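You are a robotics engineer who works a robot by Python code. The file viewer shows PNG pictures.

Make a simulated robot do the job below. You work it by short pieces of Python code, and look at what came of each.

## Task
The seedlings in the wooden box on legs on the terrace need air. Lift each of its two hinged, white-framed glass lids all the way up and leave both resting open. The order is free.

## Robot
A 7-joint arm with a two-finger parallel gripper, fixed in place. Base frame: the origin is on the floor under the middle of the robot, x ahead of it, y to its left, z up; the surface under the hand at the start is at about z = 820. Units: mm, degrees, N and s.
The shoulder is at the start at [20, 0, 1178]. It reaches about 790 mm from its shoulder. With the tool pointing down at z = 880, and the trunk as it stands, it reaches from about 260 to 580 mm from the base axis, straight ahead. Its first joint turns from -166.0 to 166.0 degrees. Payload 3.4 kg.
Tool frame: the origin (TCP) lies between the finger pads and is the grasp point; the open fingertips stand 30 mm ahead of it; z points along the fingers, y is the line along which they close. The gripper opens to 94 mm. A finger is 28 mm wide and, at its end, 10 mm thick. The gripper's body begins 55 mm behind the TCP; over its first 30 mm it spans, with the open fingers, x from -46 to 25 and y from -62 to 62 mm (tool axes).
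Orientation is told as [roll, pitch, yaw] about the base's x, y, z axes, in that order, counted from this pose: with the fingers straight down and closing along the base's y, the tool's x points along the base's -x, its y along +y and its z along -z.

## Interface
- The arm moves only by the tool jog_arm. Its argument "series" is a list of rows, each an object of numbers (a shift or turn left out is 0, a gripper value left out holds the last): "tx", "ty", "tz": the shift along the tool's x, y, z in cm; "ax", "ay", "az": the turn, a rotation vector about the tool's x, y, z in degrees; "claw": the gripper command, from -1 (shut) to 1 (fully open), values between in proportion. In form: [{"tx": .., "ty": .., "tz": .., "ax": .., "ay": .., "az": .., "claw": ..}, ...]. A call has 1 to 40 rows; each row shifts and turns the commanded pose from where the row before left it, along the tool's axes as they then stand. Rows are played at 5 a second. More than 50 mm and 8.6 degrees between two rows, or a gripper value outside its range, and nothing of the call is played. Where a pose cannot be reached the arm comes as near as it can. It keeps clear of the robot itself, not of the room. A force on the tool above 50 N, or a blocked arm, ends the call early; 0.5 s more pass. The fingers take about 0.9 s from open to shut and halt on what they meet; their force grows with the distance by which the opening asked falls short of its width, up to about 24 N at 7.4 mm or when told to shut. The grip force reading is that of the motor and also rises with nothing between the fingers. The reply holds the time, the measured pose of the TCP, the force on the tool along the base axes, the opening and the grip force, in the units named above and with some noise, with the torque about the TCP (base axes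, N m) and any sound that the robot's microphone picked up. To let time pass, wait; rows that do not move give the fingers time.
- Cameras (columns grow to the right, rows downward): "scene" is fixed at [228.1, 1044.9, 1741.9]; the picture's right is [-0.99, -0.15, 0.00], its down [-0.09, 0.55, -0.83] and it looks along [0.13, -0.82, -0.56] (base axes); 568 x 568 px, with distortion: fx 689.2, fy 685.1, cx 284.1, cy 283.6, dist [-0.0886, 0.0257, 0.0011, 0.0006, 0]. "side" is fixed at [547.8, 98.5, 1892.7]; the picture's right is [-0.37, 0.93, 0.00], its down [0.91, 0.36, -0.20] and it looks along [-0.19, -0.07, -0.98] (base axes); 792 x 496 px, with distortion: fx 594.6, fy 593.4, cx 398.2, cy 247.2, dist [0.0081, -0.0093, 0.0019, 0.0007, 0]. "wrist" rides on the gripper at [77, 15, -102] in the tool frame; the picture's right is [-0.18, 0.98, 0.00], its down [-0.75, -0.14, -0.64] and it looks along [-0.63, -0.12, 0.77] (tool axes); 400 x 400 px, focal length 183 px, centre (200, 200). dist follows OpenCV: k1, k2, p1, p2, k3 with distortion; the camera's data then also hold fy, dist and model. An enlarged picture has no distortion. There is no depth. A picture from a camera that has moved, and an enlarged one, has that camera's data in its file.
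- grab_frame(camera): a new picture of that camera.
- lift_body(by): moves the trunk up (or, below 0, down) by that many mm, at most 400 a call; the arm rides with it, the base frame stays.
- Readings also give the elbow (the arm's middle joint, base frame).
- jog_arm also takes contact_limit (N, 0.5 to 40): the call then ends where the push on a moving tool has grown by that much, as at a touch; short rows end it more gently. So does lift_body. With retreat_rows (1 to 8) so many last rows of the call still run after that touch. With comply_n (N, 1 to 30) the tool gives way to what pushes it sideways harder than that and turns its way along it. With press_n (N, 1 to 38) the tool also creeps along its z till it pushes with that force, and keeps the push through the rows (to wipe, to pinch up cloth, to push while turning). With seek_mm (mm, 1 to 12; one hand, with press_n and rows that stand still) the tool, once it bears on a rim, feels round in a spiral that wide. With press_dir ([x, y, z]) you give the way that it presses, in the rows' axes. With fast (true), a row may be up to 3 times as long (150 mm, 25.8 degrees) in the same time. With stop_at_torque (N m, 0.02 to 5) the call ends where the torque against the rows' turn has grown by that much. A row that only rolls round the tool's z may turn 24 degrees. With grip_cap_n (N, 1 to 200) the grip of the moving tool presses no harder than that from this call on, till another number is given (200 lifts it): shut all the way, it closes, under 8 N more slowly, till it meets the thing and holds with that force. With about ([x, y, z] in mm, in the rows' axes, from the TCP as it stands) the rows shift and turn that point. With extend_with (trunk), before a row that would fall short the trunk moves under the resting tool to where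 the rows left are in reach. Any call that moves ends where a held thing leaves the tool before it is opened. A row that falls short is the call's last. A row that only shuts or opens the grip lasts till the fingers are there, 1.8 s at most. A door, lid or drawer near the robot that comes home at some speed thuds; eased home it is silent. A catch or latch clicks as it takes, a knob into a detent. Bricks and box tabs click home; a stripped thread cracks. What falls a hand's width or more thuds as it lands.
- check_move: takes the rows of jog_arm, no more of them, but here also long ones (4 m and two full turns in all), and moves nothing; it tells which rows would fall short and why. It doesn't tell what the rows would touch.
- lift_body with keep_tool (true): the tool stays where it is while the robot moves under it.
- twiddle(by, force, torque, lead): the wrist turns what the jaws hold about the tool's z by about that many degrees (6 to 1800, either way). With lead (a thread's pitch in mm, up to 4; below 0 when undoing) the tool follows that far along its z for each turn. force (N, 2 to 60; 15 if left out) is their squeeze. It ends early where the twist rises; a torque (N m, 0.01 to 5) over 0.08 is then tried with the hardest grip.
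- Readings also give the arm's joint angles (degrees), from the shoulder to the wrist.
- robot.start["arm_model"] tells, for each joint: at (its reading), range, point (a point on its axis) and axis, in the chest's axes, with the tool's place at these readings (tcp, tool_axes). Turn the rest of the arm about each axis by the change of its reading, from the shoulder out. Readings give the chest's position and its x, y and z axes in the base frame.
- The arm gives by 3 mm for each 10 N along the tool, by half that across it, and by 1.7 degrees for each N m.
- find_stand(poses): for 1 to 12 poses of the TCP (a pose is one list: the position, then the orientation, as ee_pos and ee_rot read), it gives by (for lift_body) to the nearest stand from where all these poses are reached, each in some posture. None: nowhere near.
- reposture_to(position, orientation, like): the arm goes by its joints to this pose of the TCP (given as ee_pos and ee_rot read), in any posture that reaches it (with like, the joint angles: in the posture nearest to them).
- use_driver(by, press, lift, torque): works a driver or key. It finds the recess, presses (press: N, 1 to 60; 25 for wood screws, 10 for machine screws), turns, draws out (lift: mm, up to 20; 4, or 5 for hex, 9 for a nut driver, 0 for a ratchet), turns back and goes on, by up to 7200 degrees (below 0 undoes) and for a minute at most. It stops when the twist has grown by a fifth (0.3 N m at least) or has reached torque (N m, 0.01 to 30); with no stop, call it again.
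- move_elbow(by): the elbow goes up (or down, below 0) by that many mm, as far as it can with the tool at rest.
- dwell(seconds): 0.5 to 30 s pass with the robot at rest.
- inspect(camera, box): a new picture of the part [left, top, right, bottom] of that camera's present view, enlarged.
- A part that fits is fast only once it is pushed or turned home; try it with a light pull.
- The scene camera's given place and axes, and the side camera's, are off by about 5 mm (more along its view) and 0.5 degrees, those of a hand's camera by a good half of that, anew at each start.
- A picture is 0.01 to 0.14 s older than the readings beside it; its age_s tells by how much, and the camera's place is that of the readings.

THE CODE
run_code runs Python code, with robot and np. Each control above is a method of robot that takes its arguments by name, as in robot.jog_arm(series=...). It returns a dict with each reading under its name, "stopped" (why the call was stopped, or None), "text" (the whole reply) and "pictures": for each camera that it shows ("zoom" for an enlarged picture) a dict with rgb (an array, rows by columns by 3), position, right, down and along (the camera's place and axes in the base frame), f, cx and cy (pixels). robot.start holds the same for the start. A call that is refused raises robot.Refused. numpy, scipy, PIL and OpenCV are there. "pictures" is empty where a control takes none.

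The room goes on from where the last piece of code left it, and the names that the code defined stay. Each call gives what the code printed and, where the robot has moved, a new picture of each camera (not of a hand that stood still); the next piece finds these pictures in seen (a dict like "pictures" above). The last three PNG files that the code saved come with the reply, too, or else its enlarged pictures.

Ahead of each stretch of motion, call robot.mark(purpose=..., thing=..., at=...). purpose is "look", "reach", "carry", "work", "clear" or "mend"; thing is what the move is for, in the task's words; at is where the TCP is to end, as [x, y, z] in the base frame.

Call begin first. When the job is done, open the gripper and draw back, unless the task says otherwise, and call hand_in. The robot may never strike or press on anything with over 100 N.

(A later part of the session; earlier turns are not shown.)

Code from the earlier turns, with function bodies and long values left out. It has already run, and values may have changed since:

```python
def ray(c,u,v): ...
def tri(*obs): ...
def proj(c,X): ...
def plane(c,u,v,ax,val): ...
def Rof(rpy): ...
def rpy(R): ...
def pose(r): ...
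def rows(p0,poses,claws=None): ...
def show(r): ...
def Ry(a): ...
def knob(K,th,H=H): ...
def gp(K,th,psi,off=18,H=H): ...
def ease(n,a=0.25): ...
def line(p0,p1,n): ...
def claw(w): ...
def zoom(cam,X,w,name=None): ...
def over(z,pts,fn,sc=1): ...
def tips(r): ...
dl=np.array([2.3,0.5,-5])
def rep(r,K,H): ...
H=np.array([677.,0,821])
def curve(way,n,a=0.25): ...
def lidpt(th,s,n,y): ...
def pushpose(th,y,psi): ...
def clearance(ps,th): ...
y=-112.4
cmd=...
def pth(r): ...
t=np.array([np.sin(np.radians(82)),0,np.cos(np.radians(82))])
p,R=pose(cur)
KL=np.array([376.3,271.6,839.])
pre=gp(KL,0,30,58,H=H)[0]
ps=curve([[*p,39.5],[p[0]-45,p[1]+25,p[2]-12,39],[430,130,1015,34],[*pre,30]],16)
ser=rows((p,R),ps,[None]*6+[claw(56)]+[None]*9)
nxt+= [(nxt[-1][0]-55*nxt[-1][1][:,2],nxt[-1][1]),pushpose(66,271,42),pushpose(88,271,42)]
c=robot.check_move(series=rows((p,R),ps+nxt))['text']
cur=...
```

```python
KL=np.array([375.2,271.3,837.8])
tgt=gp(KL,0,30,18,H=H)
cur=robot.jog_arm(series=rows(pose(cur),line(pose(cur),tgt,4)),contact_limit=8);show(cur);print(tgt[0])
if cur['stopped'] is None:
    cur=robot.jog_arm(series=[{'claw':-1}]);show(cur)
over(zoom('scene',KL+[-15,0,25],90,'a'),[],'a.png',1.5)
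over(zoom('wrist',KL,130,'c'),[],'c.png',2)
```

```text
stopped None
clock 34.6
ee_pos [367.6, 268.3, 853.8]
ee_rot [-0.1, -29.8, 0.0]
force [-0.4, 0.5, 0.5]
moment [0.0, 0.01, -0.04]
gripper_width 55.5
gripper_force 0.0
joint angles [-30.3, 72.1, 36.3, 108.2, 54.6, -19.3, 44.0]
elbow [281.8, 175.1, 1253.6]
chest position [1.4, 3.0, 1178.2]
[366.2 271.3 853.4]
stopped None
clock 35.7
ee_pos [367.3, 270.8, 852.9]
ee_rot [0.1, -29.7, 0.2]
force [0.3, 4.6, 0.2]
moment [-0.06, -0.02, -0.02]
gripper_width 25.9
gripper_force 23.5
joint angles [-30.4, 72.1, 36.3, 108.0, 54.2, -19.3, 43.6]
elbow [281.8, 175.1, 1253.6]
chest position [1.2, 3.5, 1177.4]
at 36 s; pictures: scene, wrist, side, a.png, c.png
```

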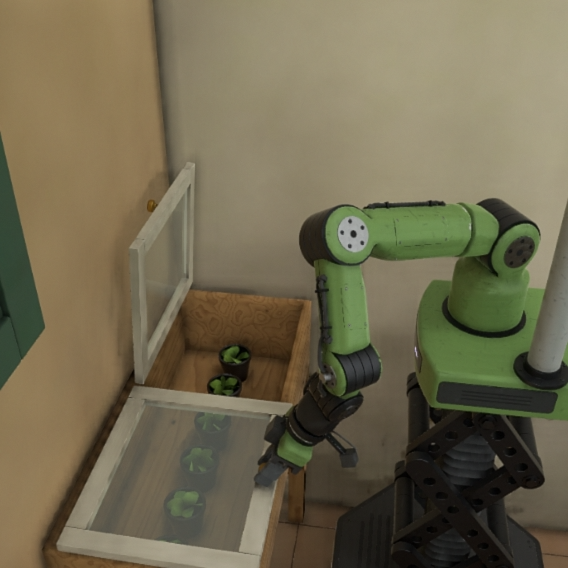

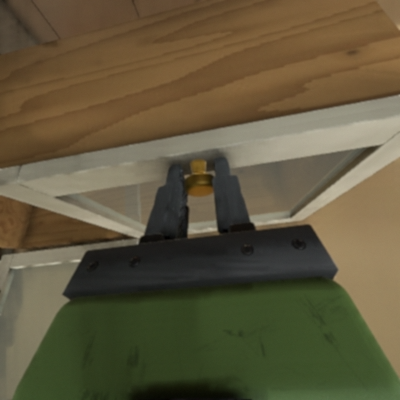

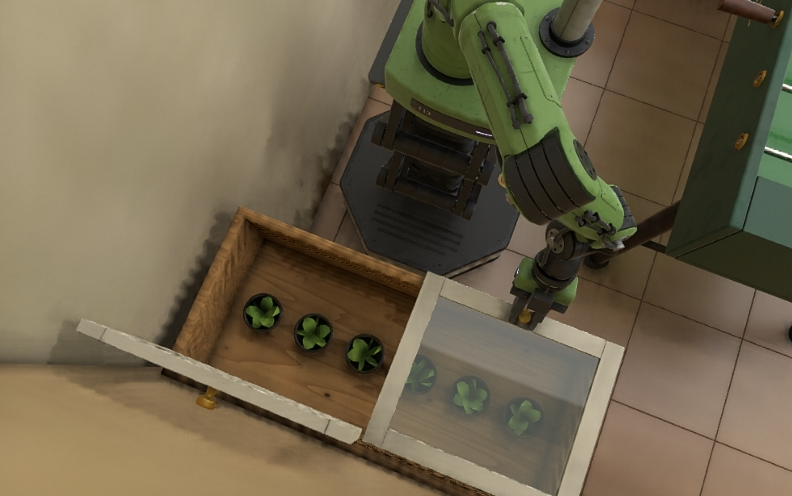

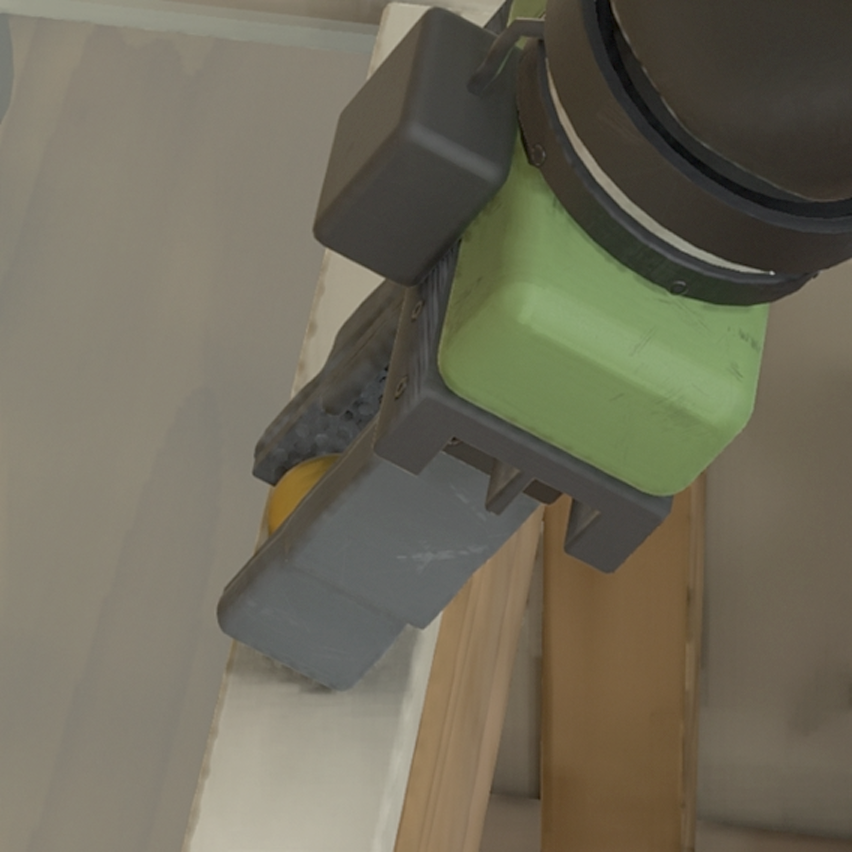

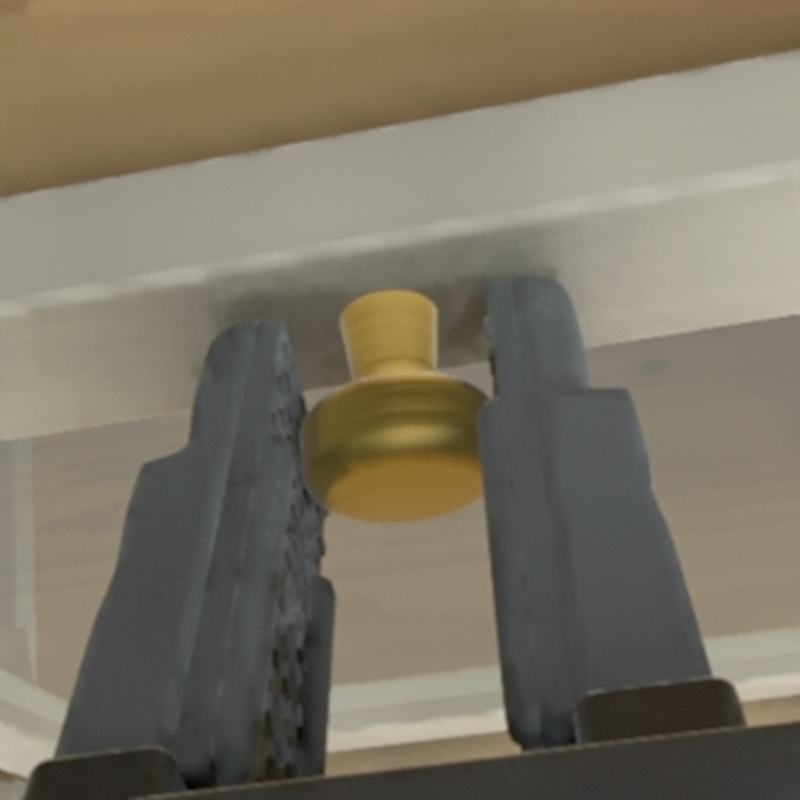

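```python
p,R=pose(cur);KL=p+18*R[:,2];H=np.array([677.5,0,818.])
ps=[gp(KL,66*s,30,H=H) for s in ease(22,0.2)]
ser=rows((p-[0,2.5,0],R),ps)
c=robot.check_move(series=ser)['text'];print(c)
if 'every row' in c:
    robot.mark(purpose='work',thing='left glass lid',at=[float(x) for x in ps[-1][0]])
    cur=robot.jog_arm(series=ser);cmd=ps[-1];show(cur);print(cmd[0]);rep(cur,KL,H)
p,R=pose(cur)
over(zoom('wrist',p+18*R[:,2],130,'c'),[],'c.png',2)
over(zoom('scene',[600,271,1050],300,'a'),[],'a.png',1.5)
```

```text
every row is in reach
stopped None
clock 40.4
ee_pos [560.3, 271.5, 1120.0]
ee_rot [0.0, -29.6, 0.3]
force [-7.2, -2.4, -3.2]
moment [-0.05, 0.22, 0.05]
gripper_width 25.9
gripper_force 24.0
joint angles [-26.7, 53.7, 27.0, 54.6, 50.2, 34.6, -5.3]
elbow [259.2, 137.6, 1344.5]
chest position [0.0, 1.3, 1177.8]
[ 563.6  270.9 1116.7]
G [ 569.2  271.5 1104.3] theta 65.6 r 306.1 Fr -0.4 Ft -7.9
at 40 s; pictures: scene, wrist, side, c.png, a.png
```

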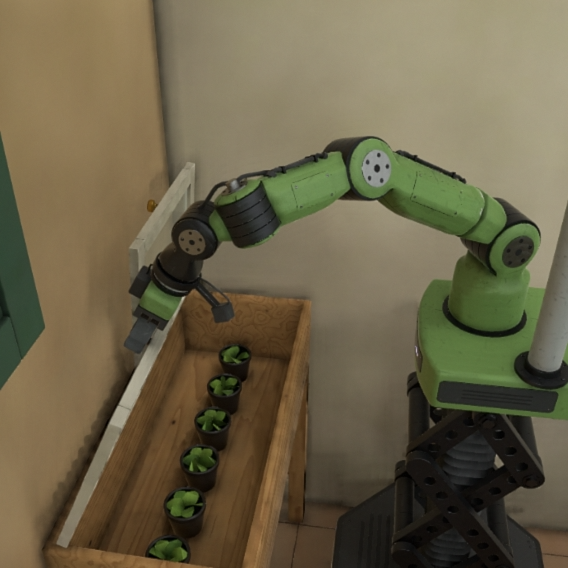

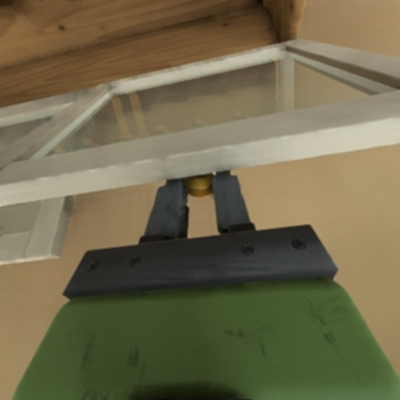

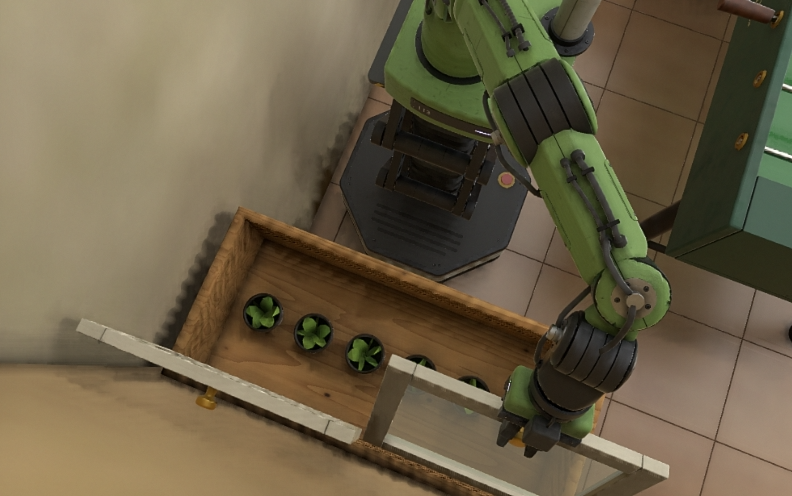

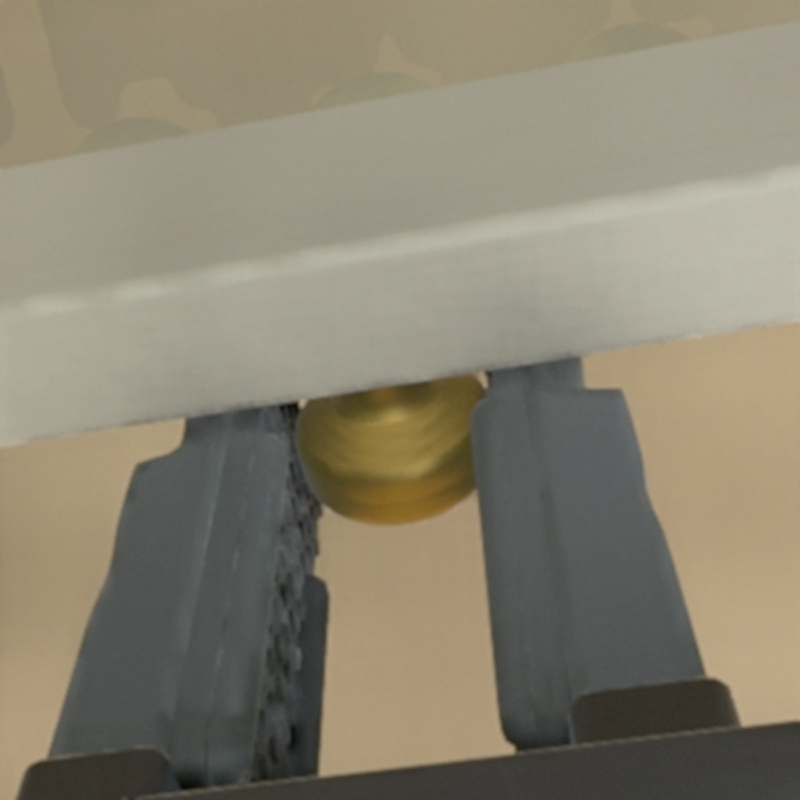

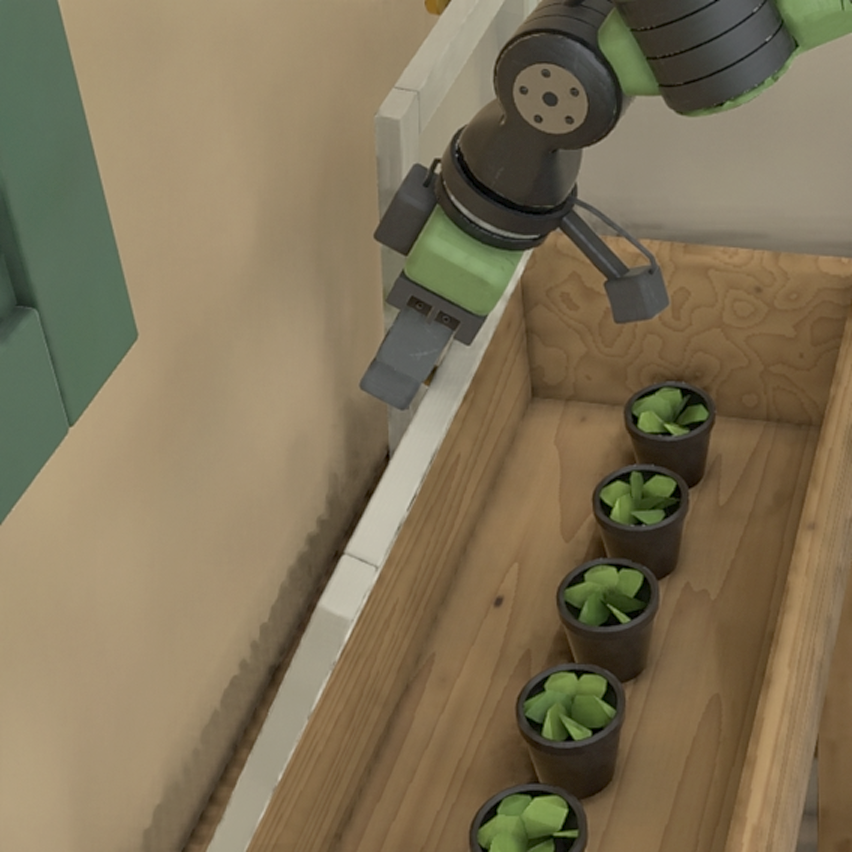

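```python
y=271.;h=lidpt(0,0,0,y)
def rot(x,z): return h+Ry(-9.9)@(np.array([x,y,z])-h)
e=pushpose(63.8,y,46)[0];print(e)
ps=curve([[*cmd[0],30],[*rot(605,1158),31],[*rot(593,1176),34],[*rot(570,1180),38],[*rot(548,1170),41],[*rot(538,1150),44],[*e,46]],10)
print(clearance(ps,65.4))
ser=rows(cmd,ps)
pp=[pushpose(t,y,46) for t in np.r_[np.linspace(63.8,82,20)[1:],np.linspace(82,90,17)[1:]]]
c=robot.check_move(series=rows(cmd,ps+pp[::3]))['text'];print(c)
if 'every row' in c:
    robot.mark(purpose='clear',thing='knob of the left glass lid',at=[float(x) for x in cmd[0]])
    cur=robot.jog_arm(series=[{'claw':claw(44)}]);show(cur)
    robot.mark(purpose='reach',thing='front rail of the left glass lid',at=[float(x) for x in e])
    cur=robot.jog_arm(series=ser);cmd=ps[-1];show(cur)
over(zoom('scene',[600,271,1050],300,'a'),[lidpt(65.4,s,n,458)+dl for s in(0,318) for n in(0,-18)],'a.png',1.5)
```

```text
[ 497.1  271.  1091.5]
[ 6.3  5.6  6.6 20.3 25.9 26.9 18.6 11.1  9.4  8.4]
every row is in reach
stopped None
clock 42.8
ee_pos [558.1, 270.5, 1120.7]
ee_rot [0.0, -30.0, 0.2]
force [0.1, 0.2, -0.1]
moment [-0.03, 0.0, -0.02]
gripper_width 43.9
gripper_force 0.0
joint angles [-26.1, 52.7, 28.0, 57.0, 50.1, 33.0, -4.5]
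elbow [259.5, 136.9, 1351.3]
chest position [2.2, 2.0, 1177.4]
stopped None
clock 45.1
ee_pos [496.2, 272.6, 1091.2]
ee_rot [-0.1, -46.1, -0.1]
force [-0.3, 0.5, 0.5]
moment [-0.01, 0.02, -0.03]
gripper_width 43.9
gripper_force 0.0
joint angles [-25.0, 45.2, 35.5, 96.4, 53.3, -2.5, 22.6]
elbow [237.8, 124.8, 1385.3]
chest position [2.0, 2.1, 1177.4]
at 45 s; pictures: scene, wrist, side, a.png
```

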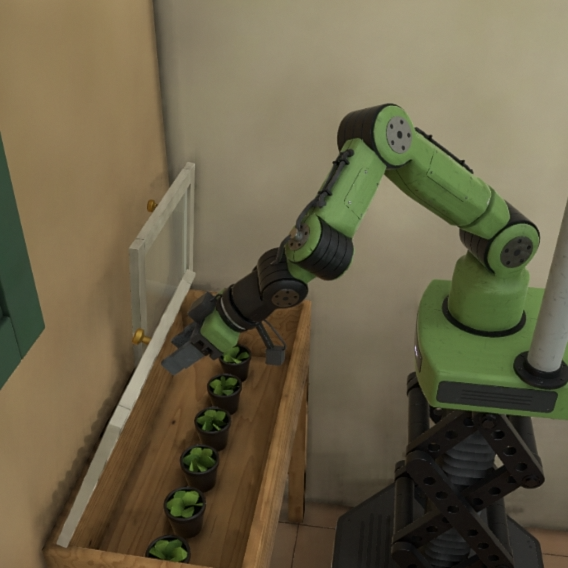

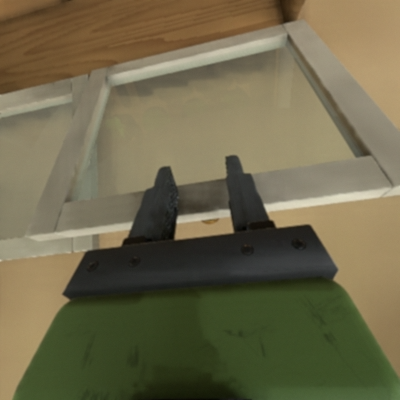

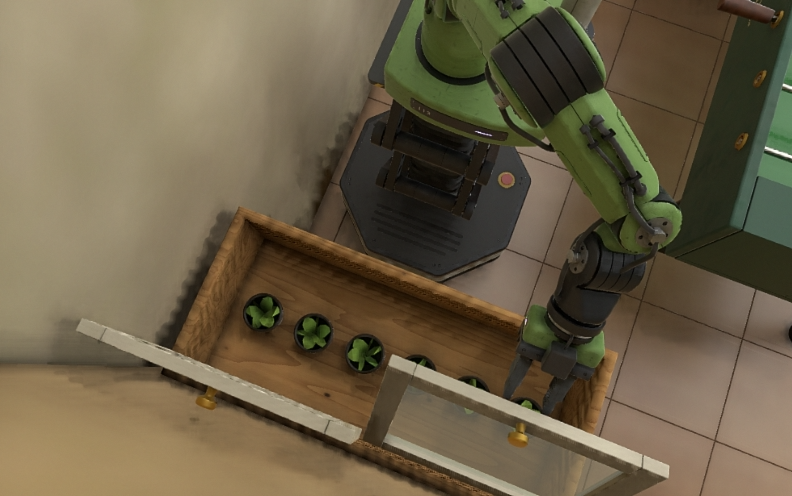

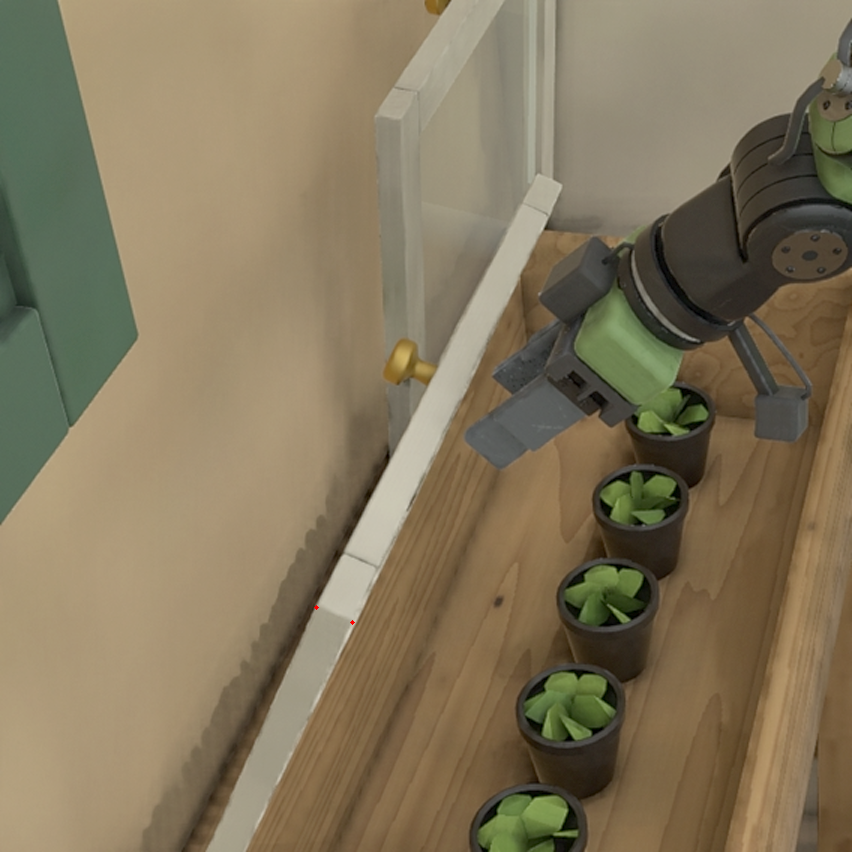

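```python
robot.mark(purpose='work',thing='left glass lid',at=[float(x) for x in pushpose(85.3,y,46)[0]])
cur=robot.jog_arm(series=rows(cmd,pp),contact_limit=16);print(cur['text']);print('theta',pth(cur))
over(zoom('scene',[600,171,1050],320,'a'),[lidpt(85.3,s,n,458)+dl for s in(0,318) for n in(0,-18)],'a.png',1.5)
over(zoom('side',[640,81,1135],200,'b'),[],'b.png')
```

```text
clock: 51.7
ee_pos: [603.1, 272.8, 1129.6]
ee_rot: [-0.2, -45.5, 0.2]
force: [-5.9, 1.4, 1.1]
moment: [-0.02, 0.03, -0.12]
gripper_width: 43.2
gripper_force: 0.1
joint angles: [-26.2, 54.3, 26.1, 60.0, 46.2, 15.0, -0.3]
elbow: [263.1, 136.1, 1341.8]
joints allow a turn about the tool's z of: [240.0, -280.0]
trunk travel left (down, up): [-299.0, 87.0]
chest position: [0.1, 1.6, 1178.0]
chest axes: [[1.0, -0.0002, -0.0004], [0.0002, 1.0, -0.0016], [0.0004, 0.0016, 1.0]]
stopped in row 31: the force on the tool changed by as much as was asked; the commanded pose now lies on the row's line, as far along as the tool got
theta 85.29206412811584
at 52 s; pictures: scene, wrist, side, a.png, b.png
```

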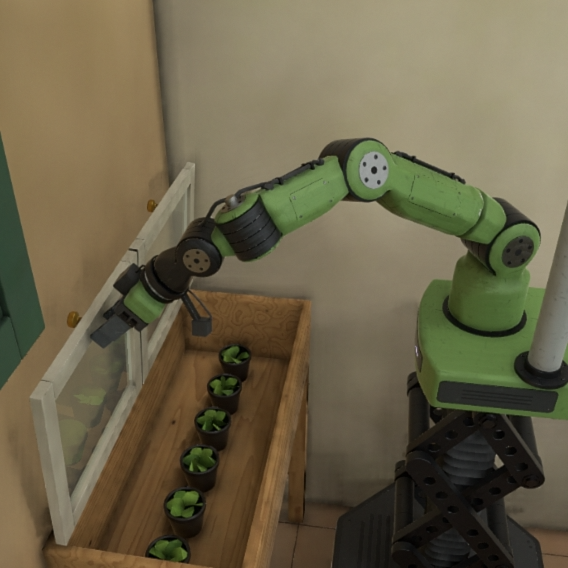

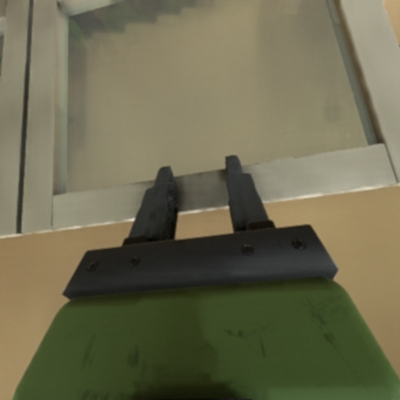

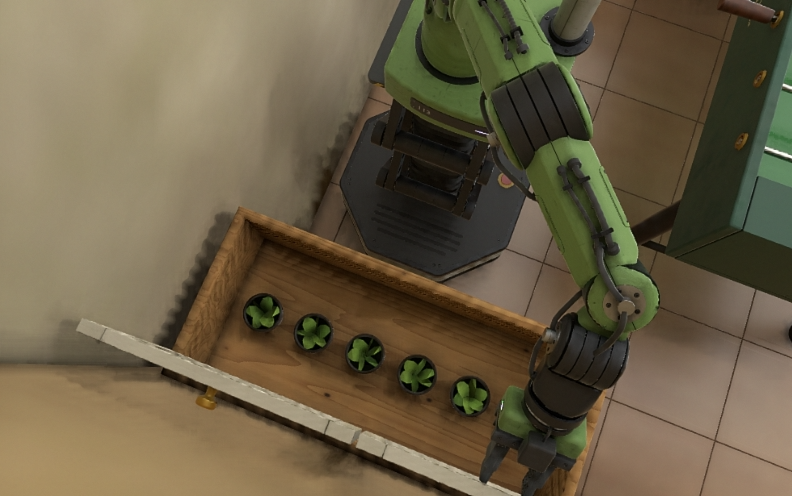

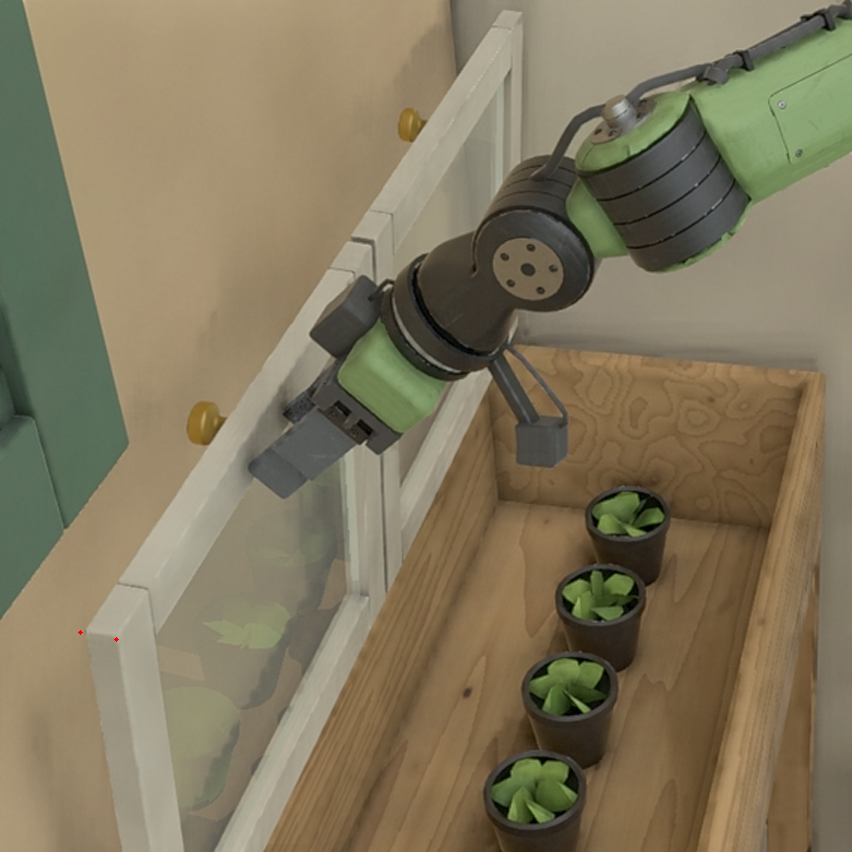

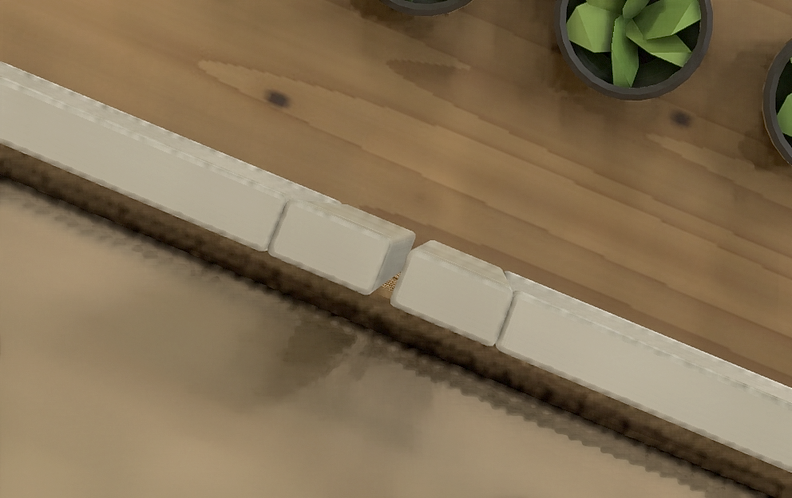

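```python
p,R=pose(cur);e=p+np.array([-150,-30,60])
ser=rows((p,R),line((p,R),(e,R),7),[None,None,1]+[None]*4)
c=robot.check_move(series=ser)['text'];print(c)
if 'every row' in c:
    robot.mark(purpose='clear',thing='left glass lid',at=[float(x) for x in e])
    cur=robot.jog_arm(series=ser);print(cur['text'])
over(zoom('side',[640,81,1135],200,'b2'),[],'b.png')
```

```text
every row is in reach
clock: 53.6
ee_pos: [454.6, 240.0, 1188.5]
ee_rot: [-0.1, -46.3, 0.3]
force: [-0.7, 0.6, 0.1]
moment: [-0.01, 0.03, 0.01]
gripper_width: 93.7
gripper_force: 0.1
joint angles: [-21.3, 26.9, 37.6, 105.3, 50.5, 8.7, 22.2]
elbow: [171.1, 80.1, 1452.4]
joints allow a turn about the tool's z of: [150.0, -200.0]
trunk travel left (down, up): [-299.0, 87.0]
chest position: [1.1, 1.2, 1178.2]
chest axes: [[1.0, 0.0, -0.0013], [0.0, 1.0, -0.0015], [0.0013, 0.0015, 1.0]]
at 54 s; pictures: scene, wrist, side, b.png
```

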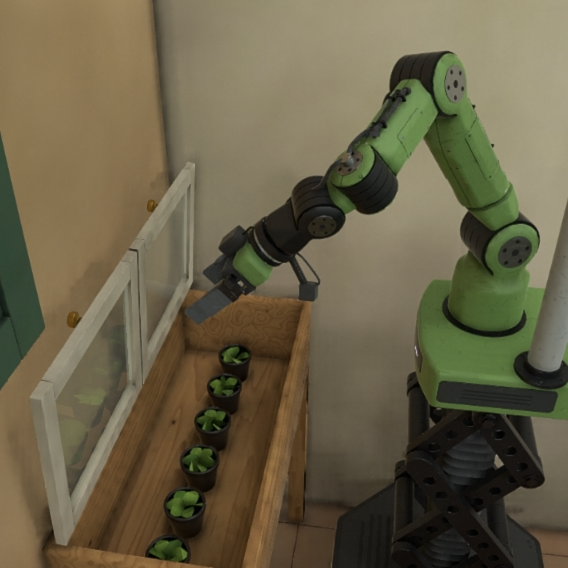

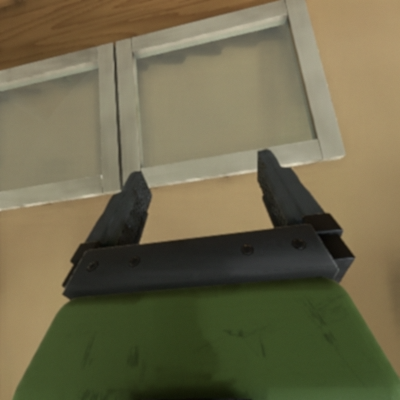

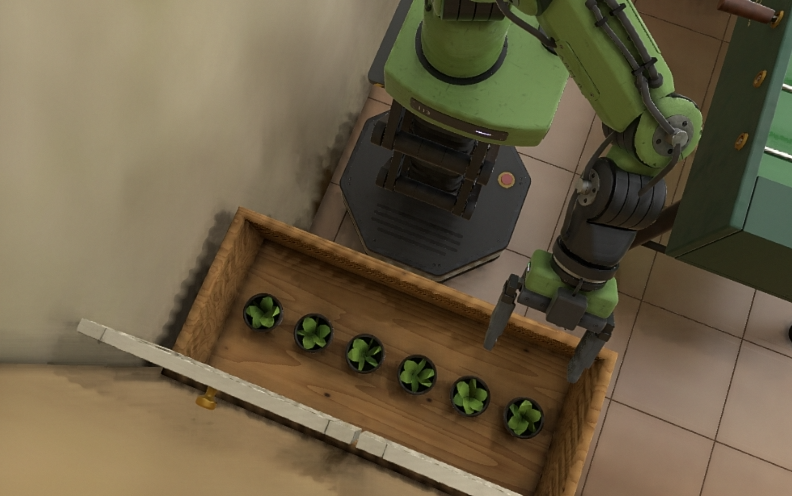

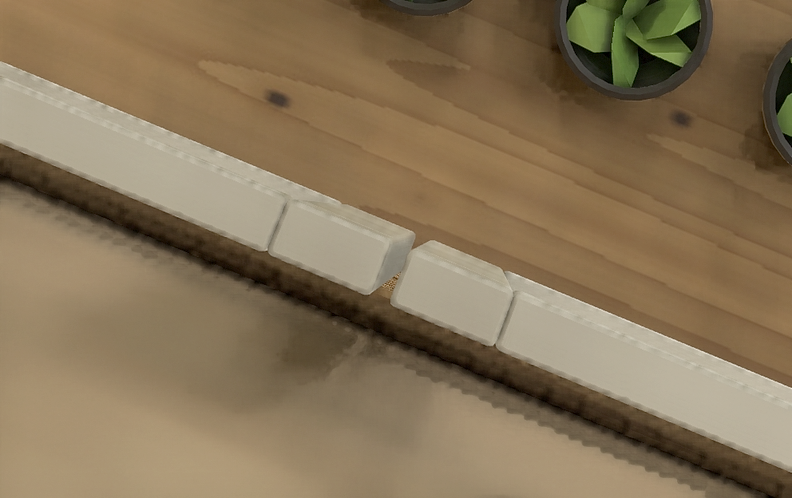

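Request:
hand_in()

```text
Handed in.
```

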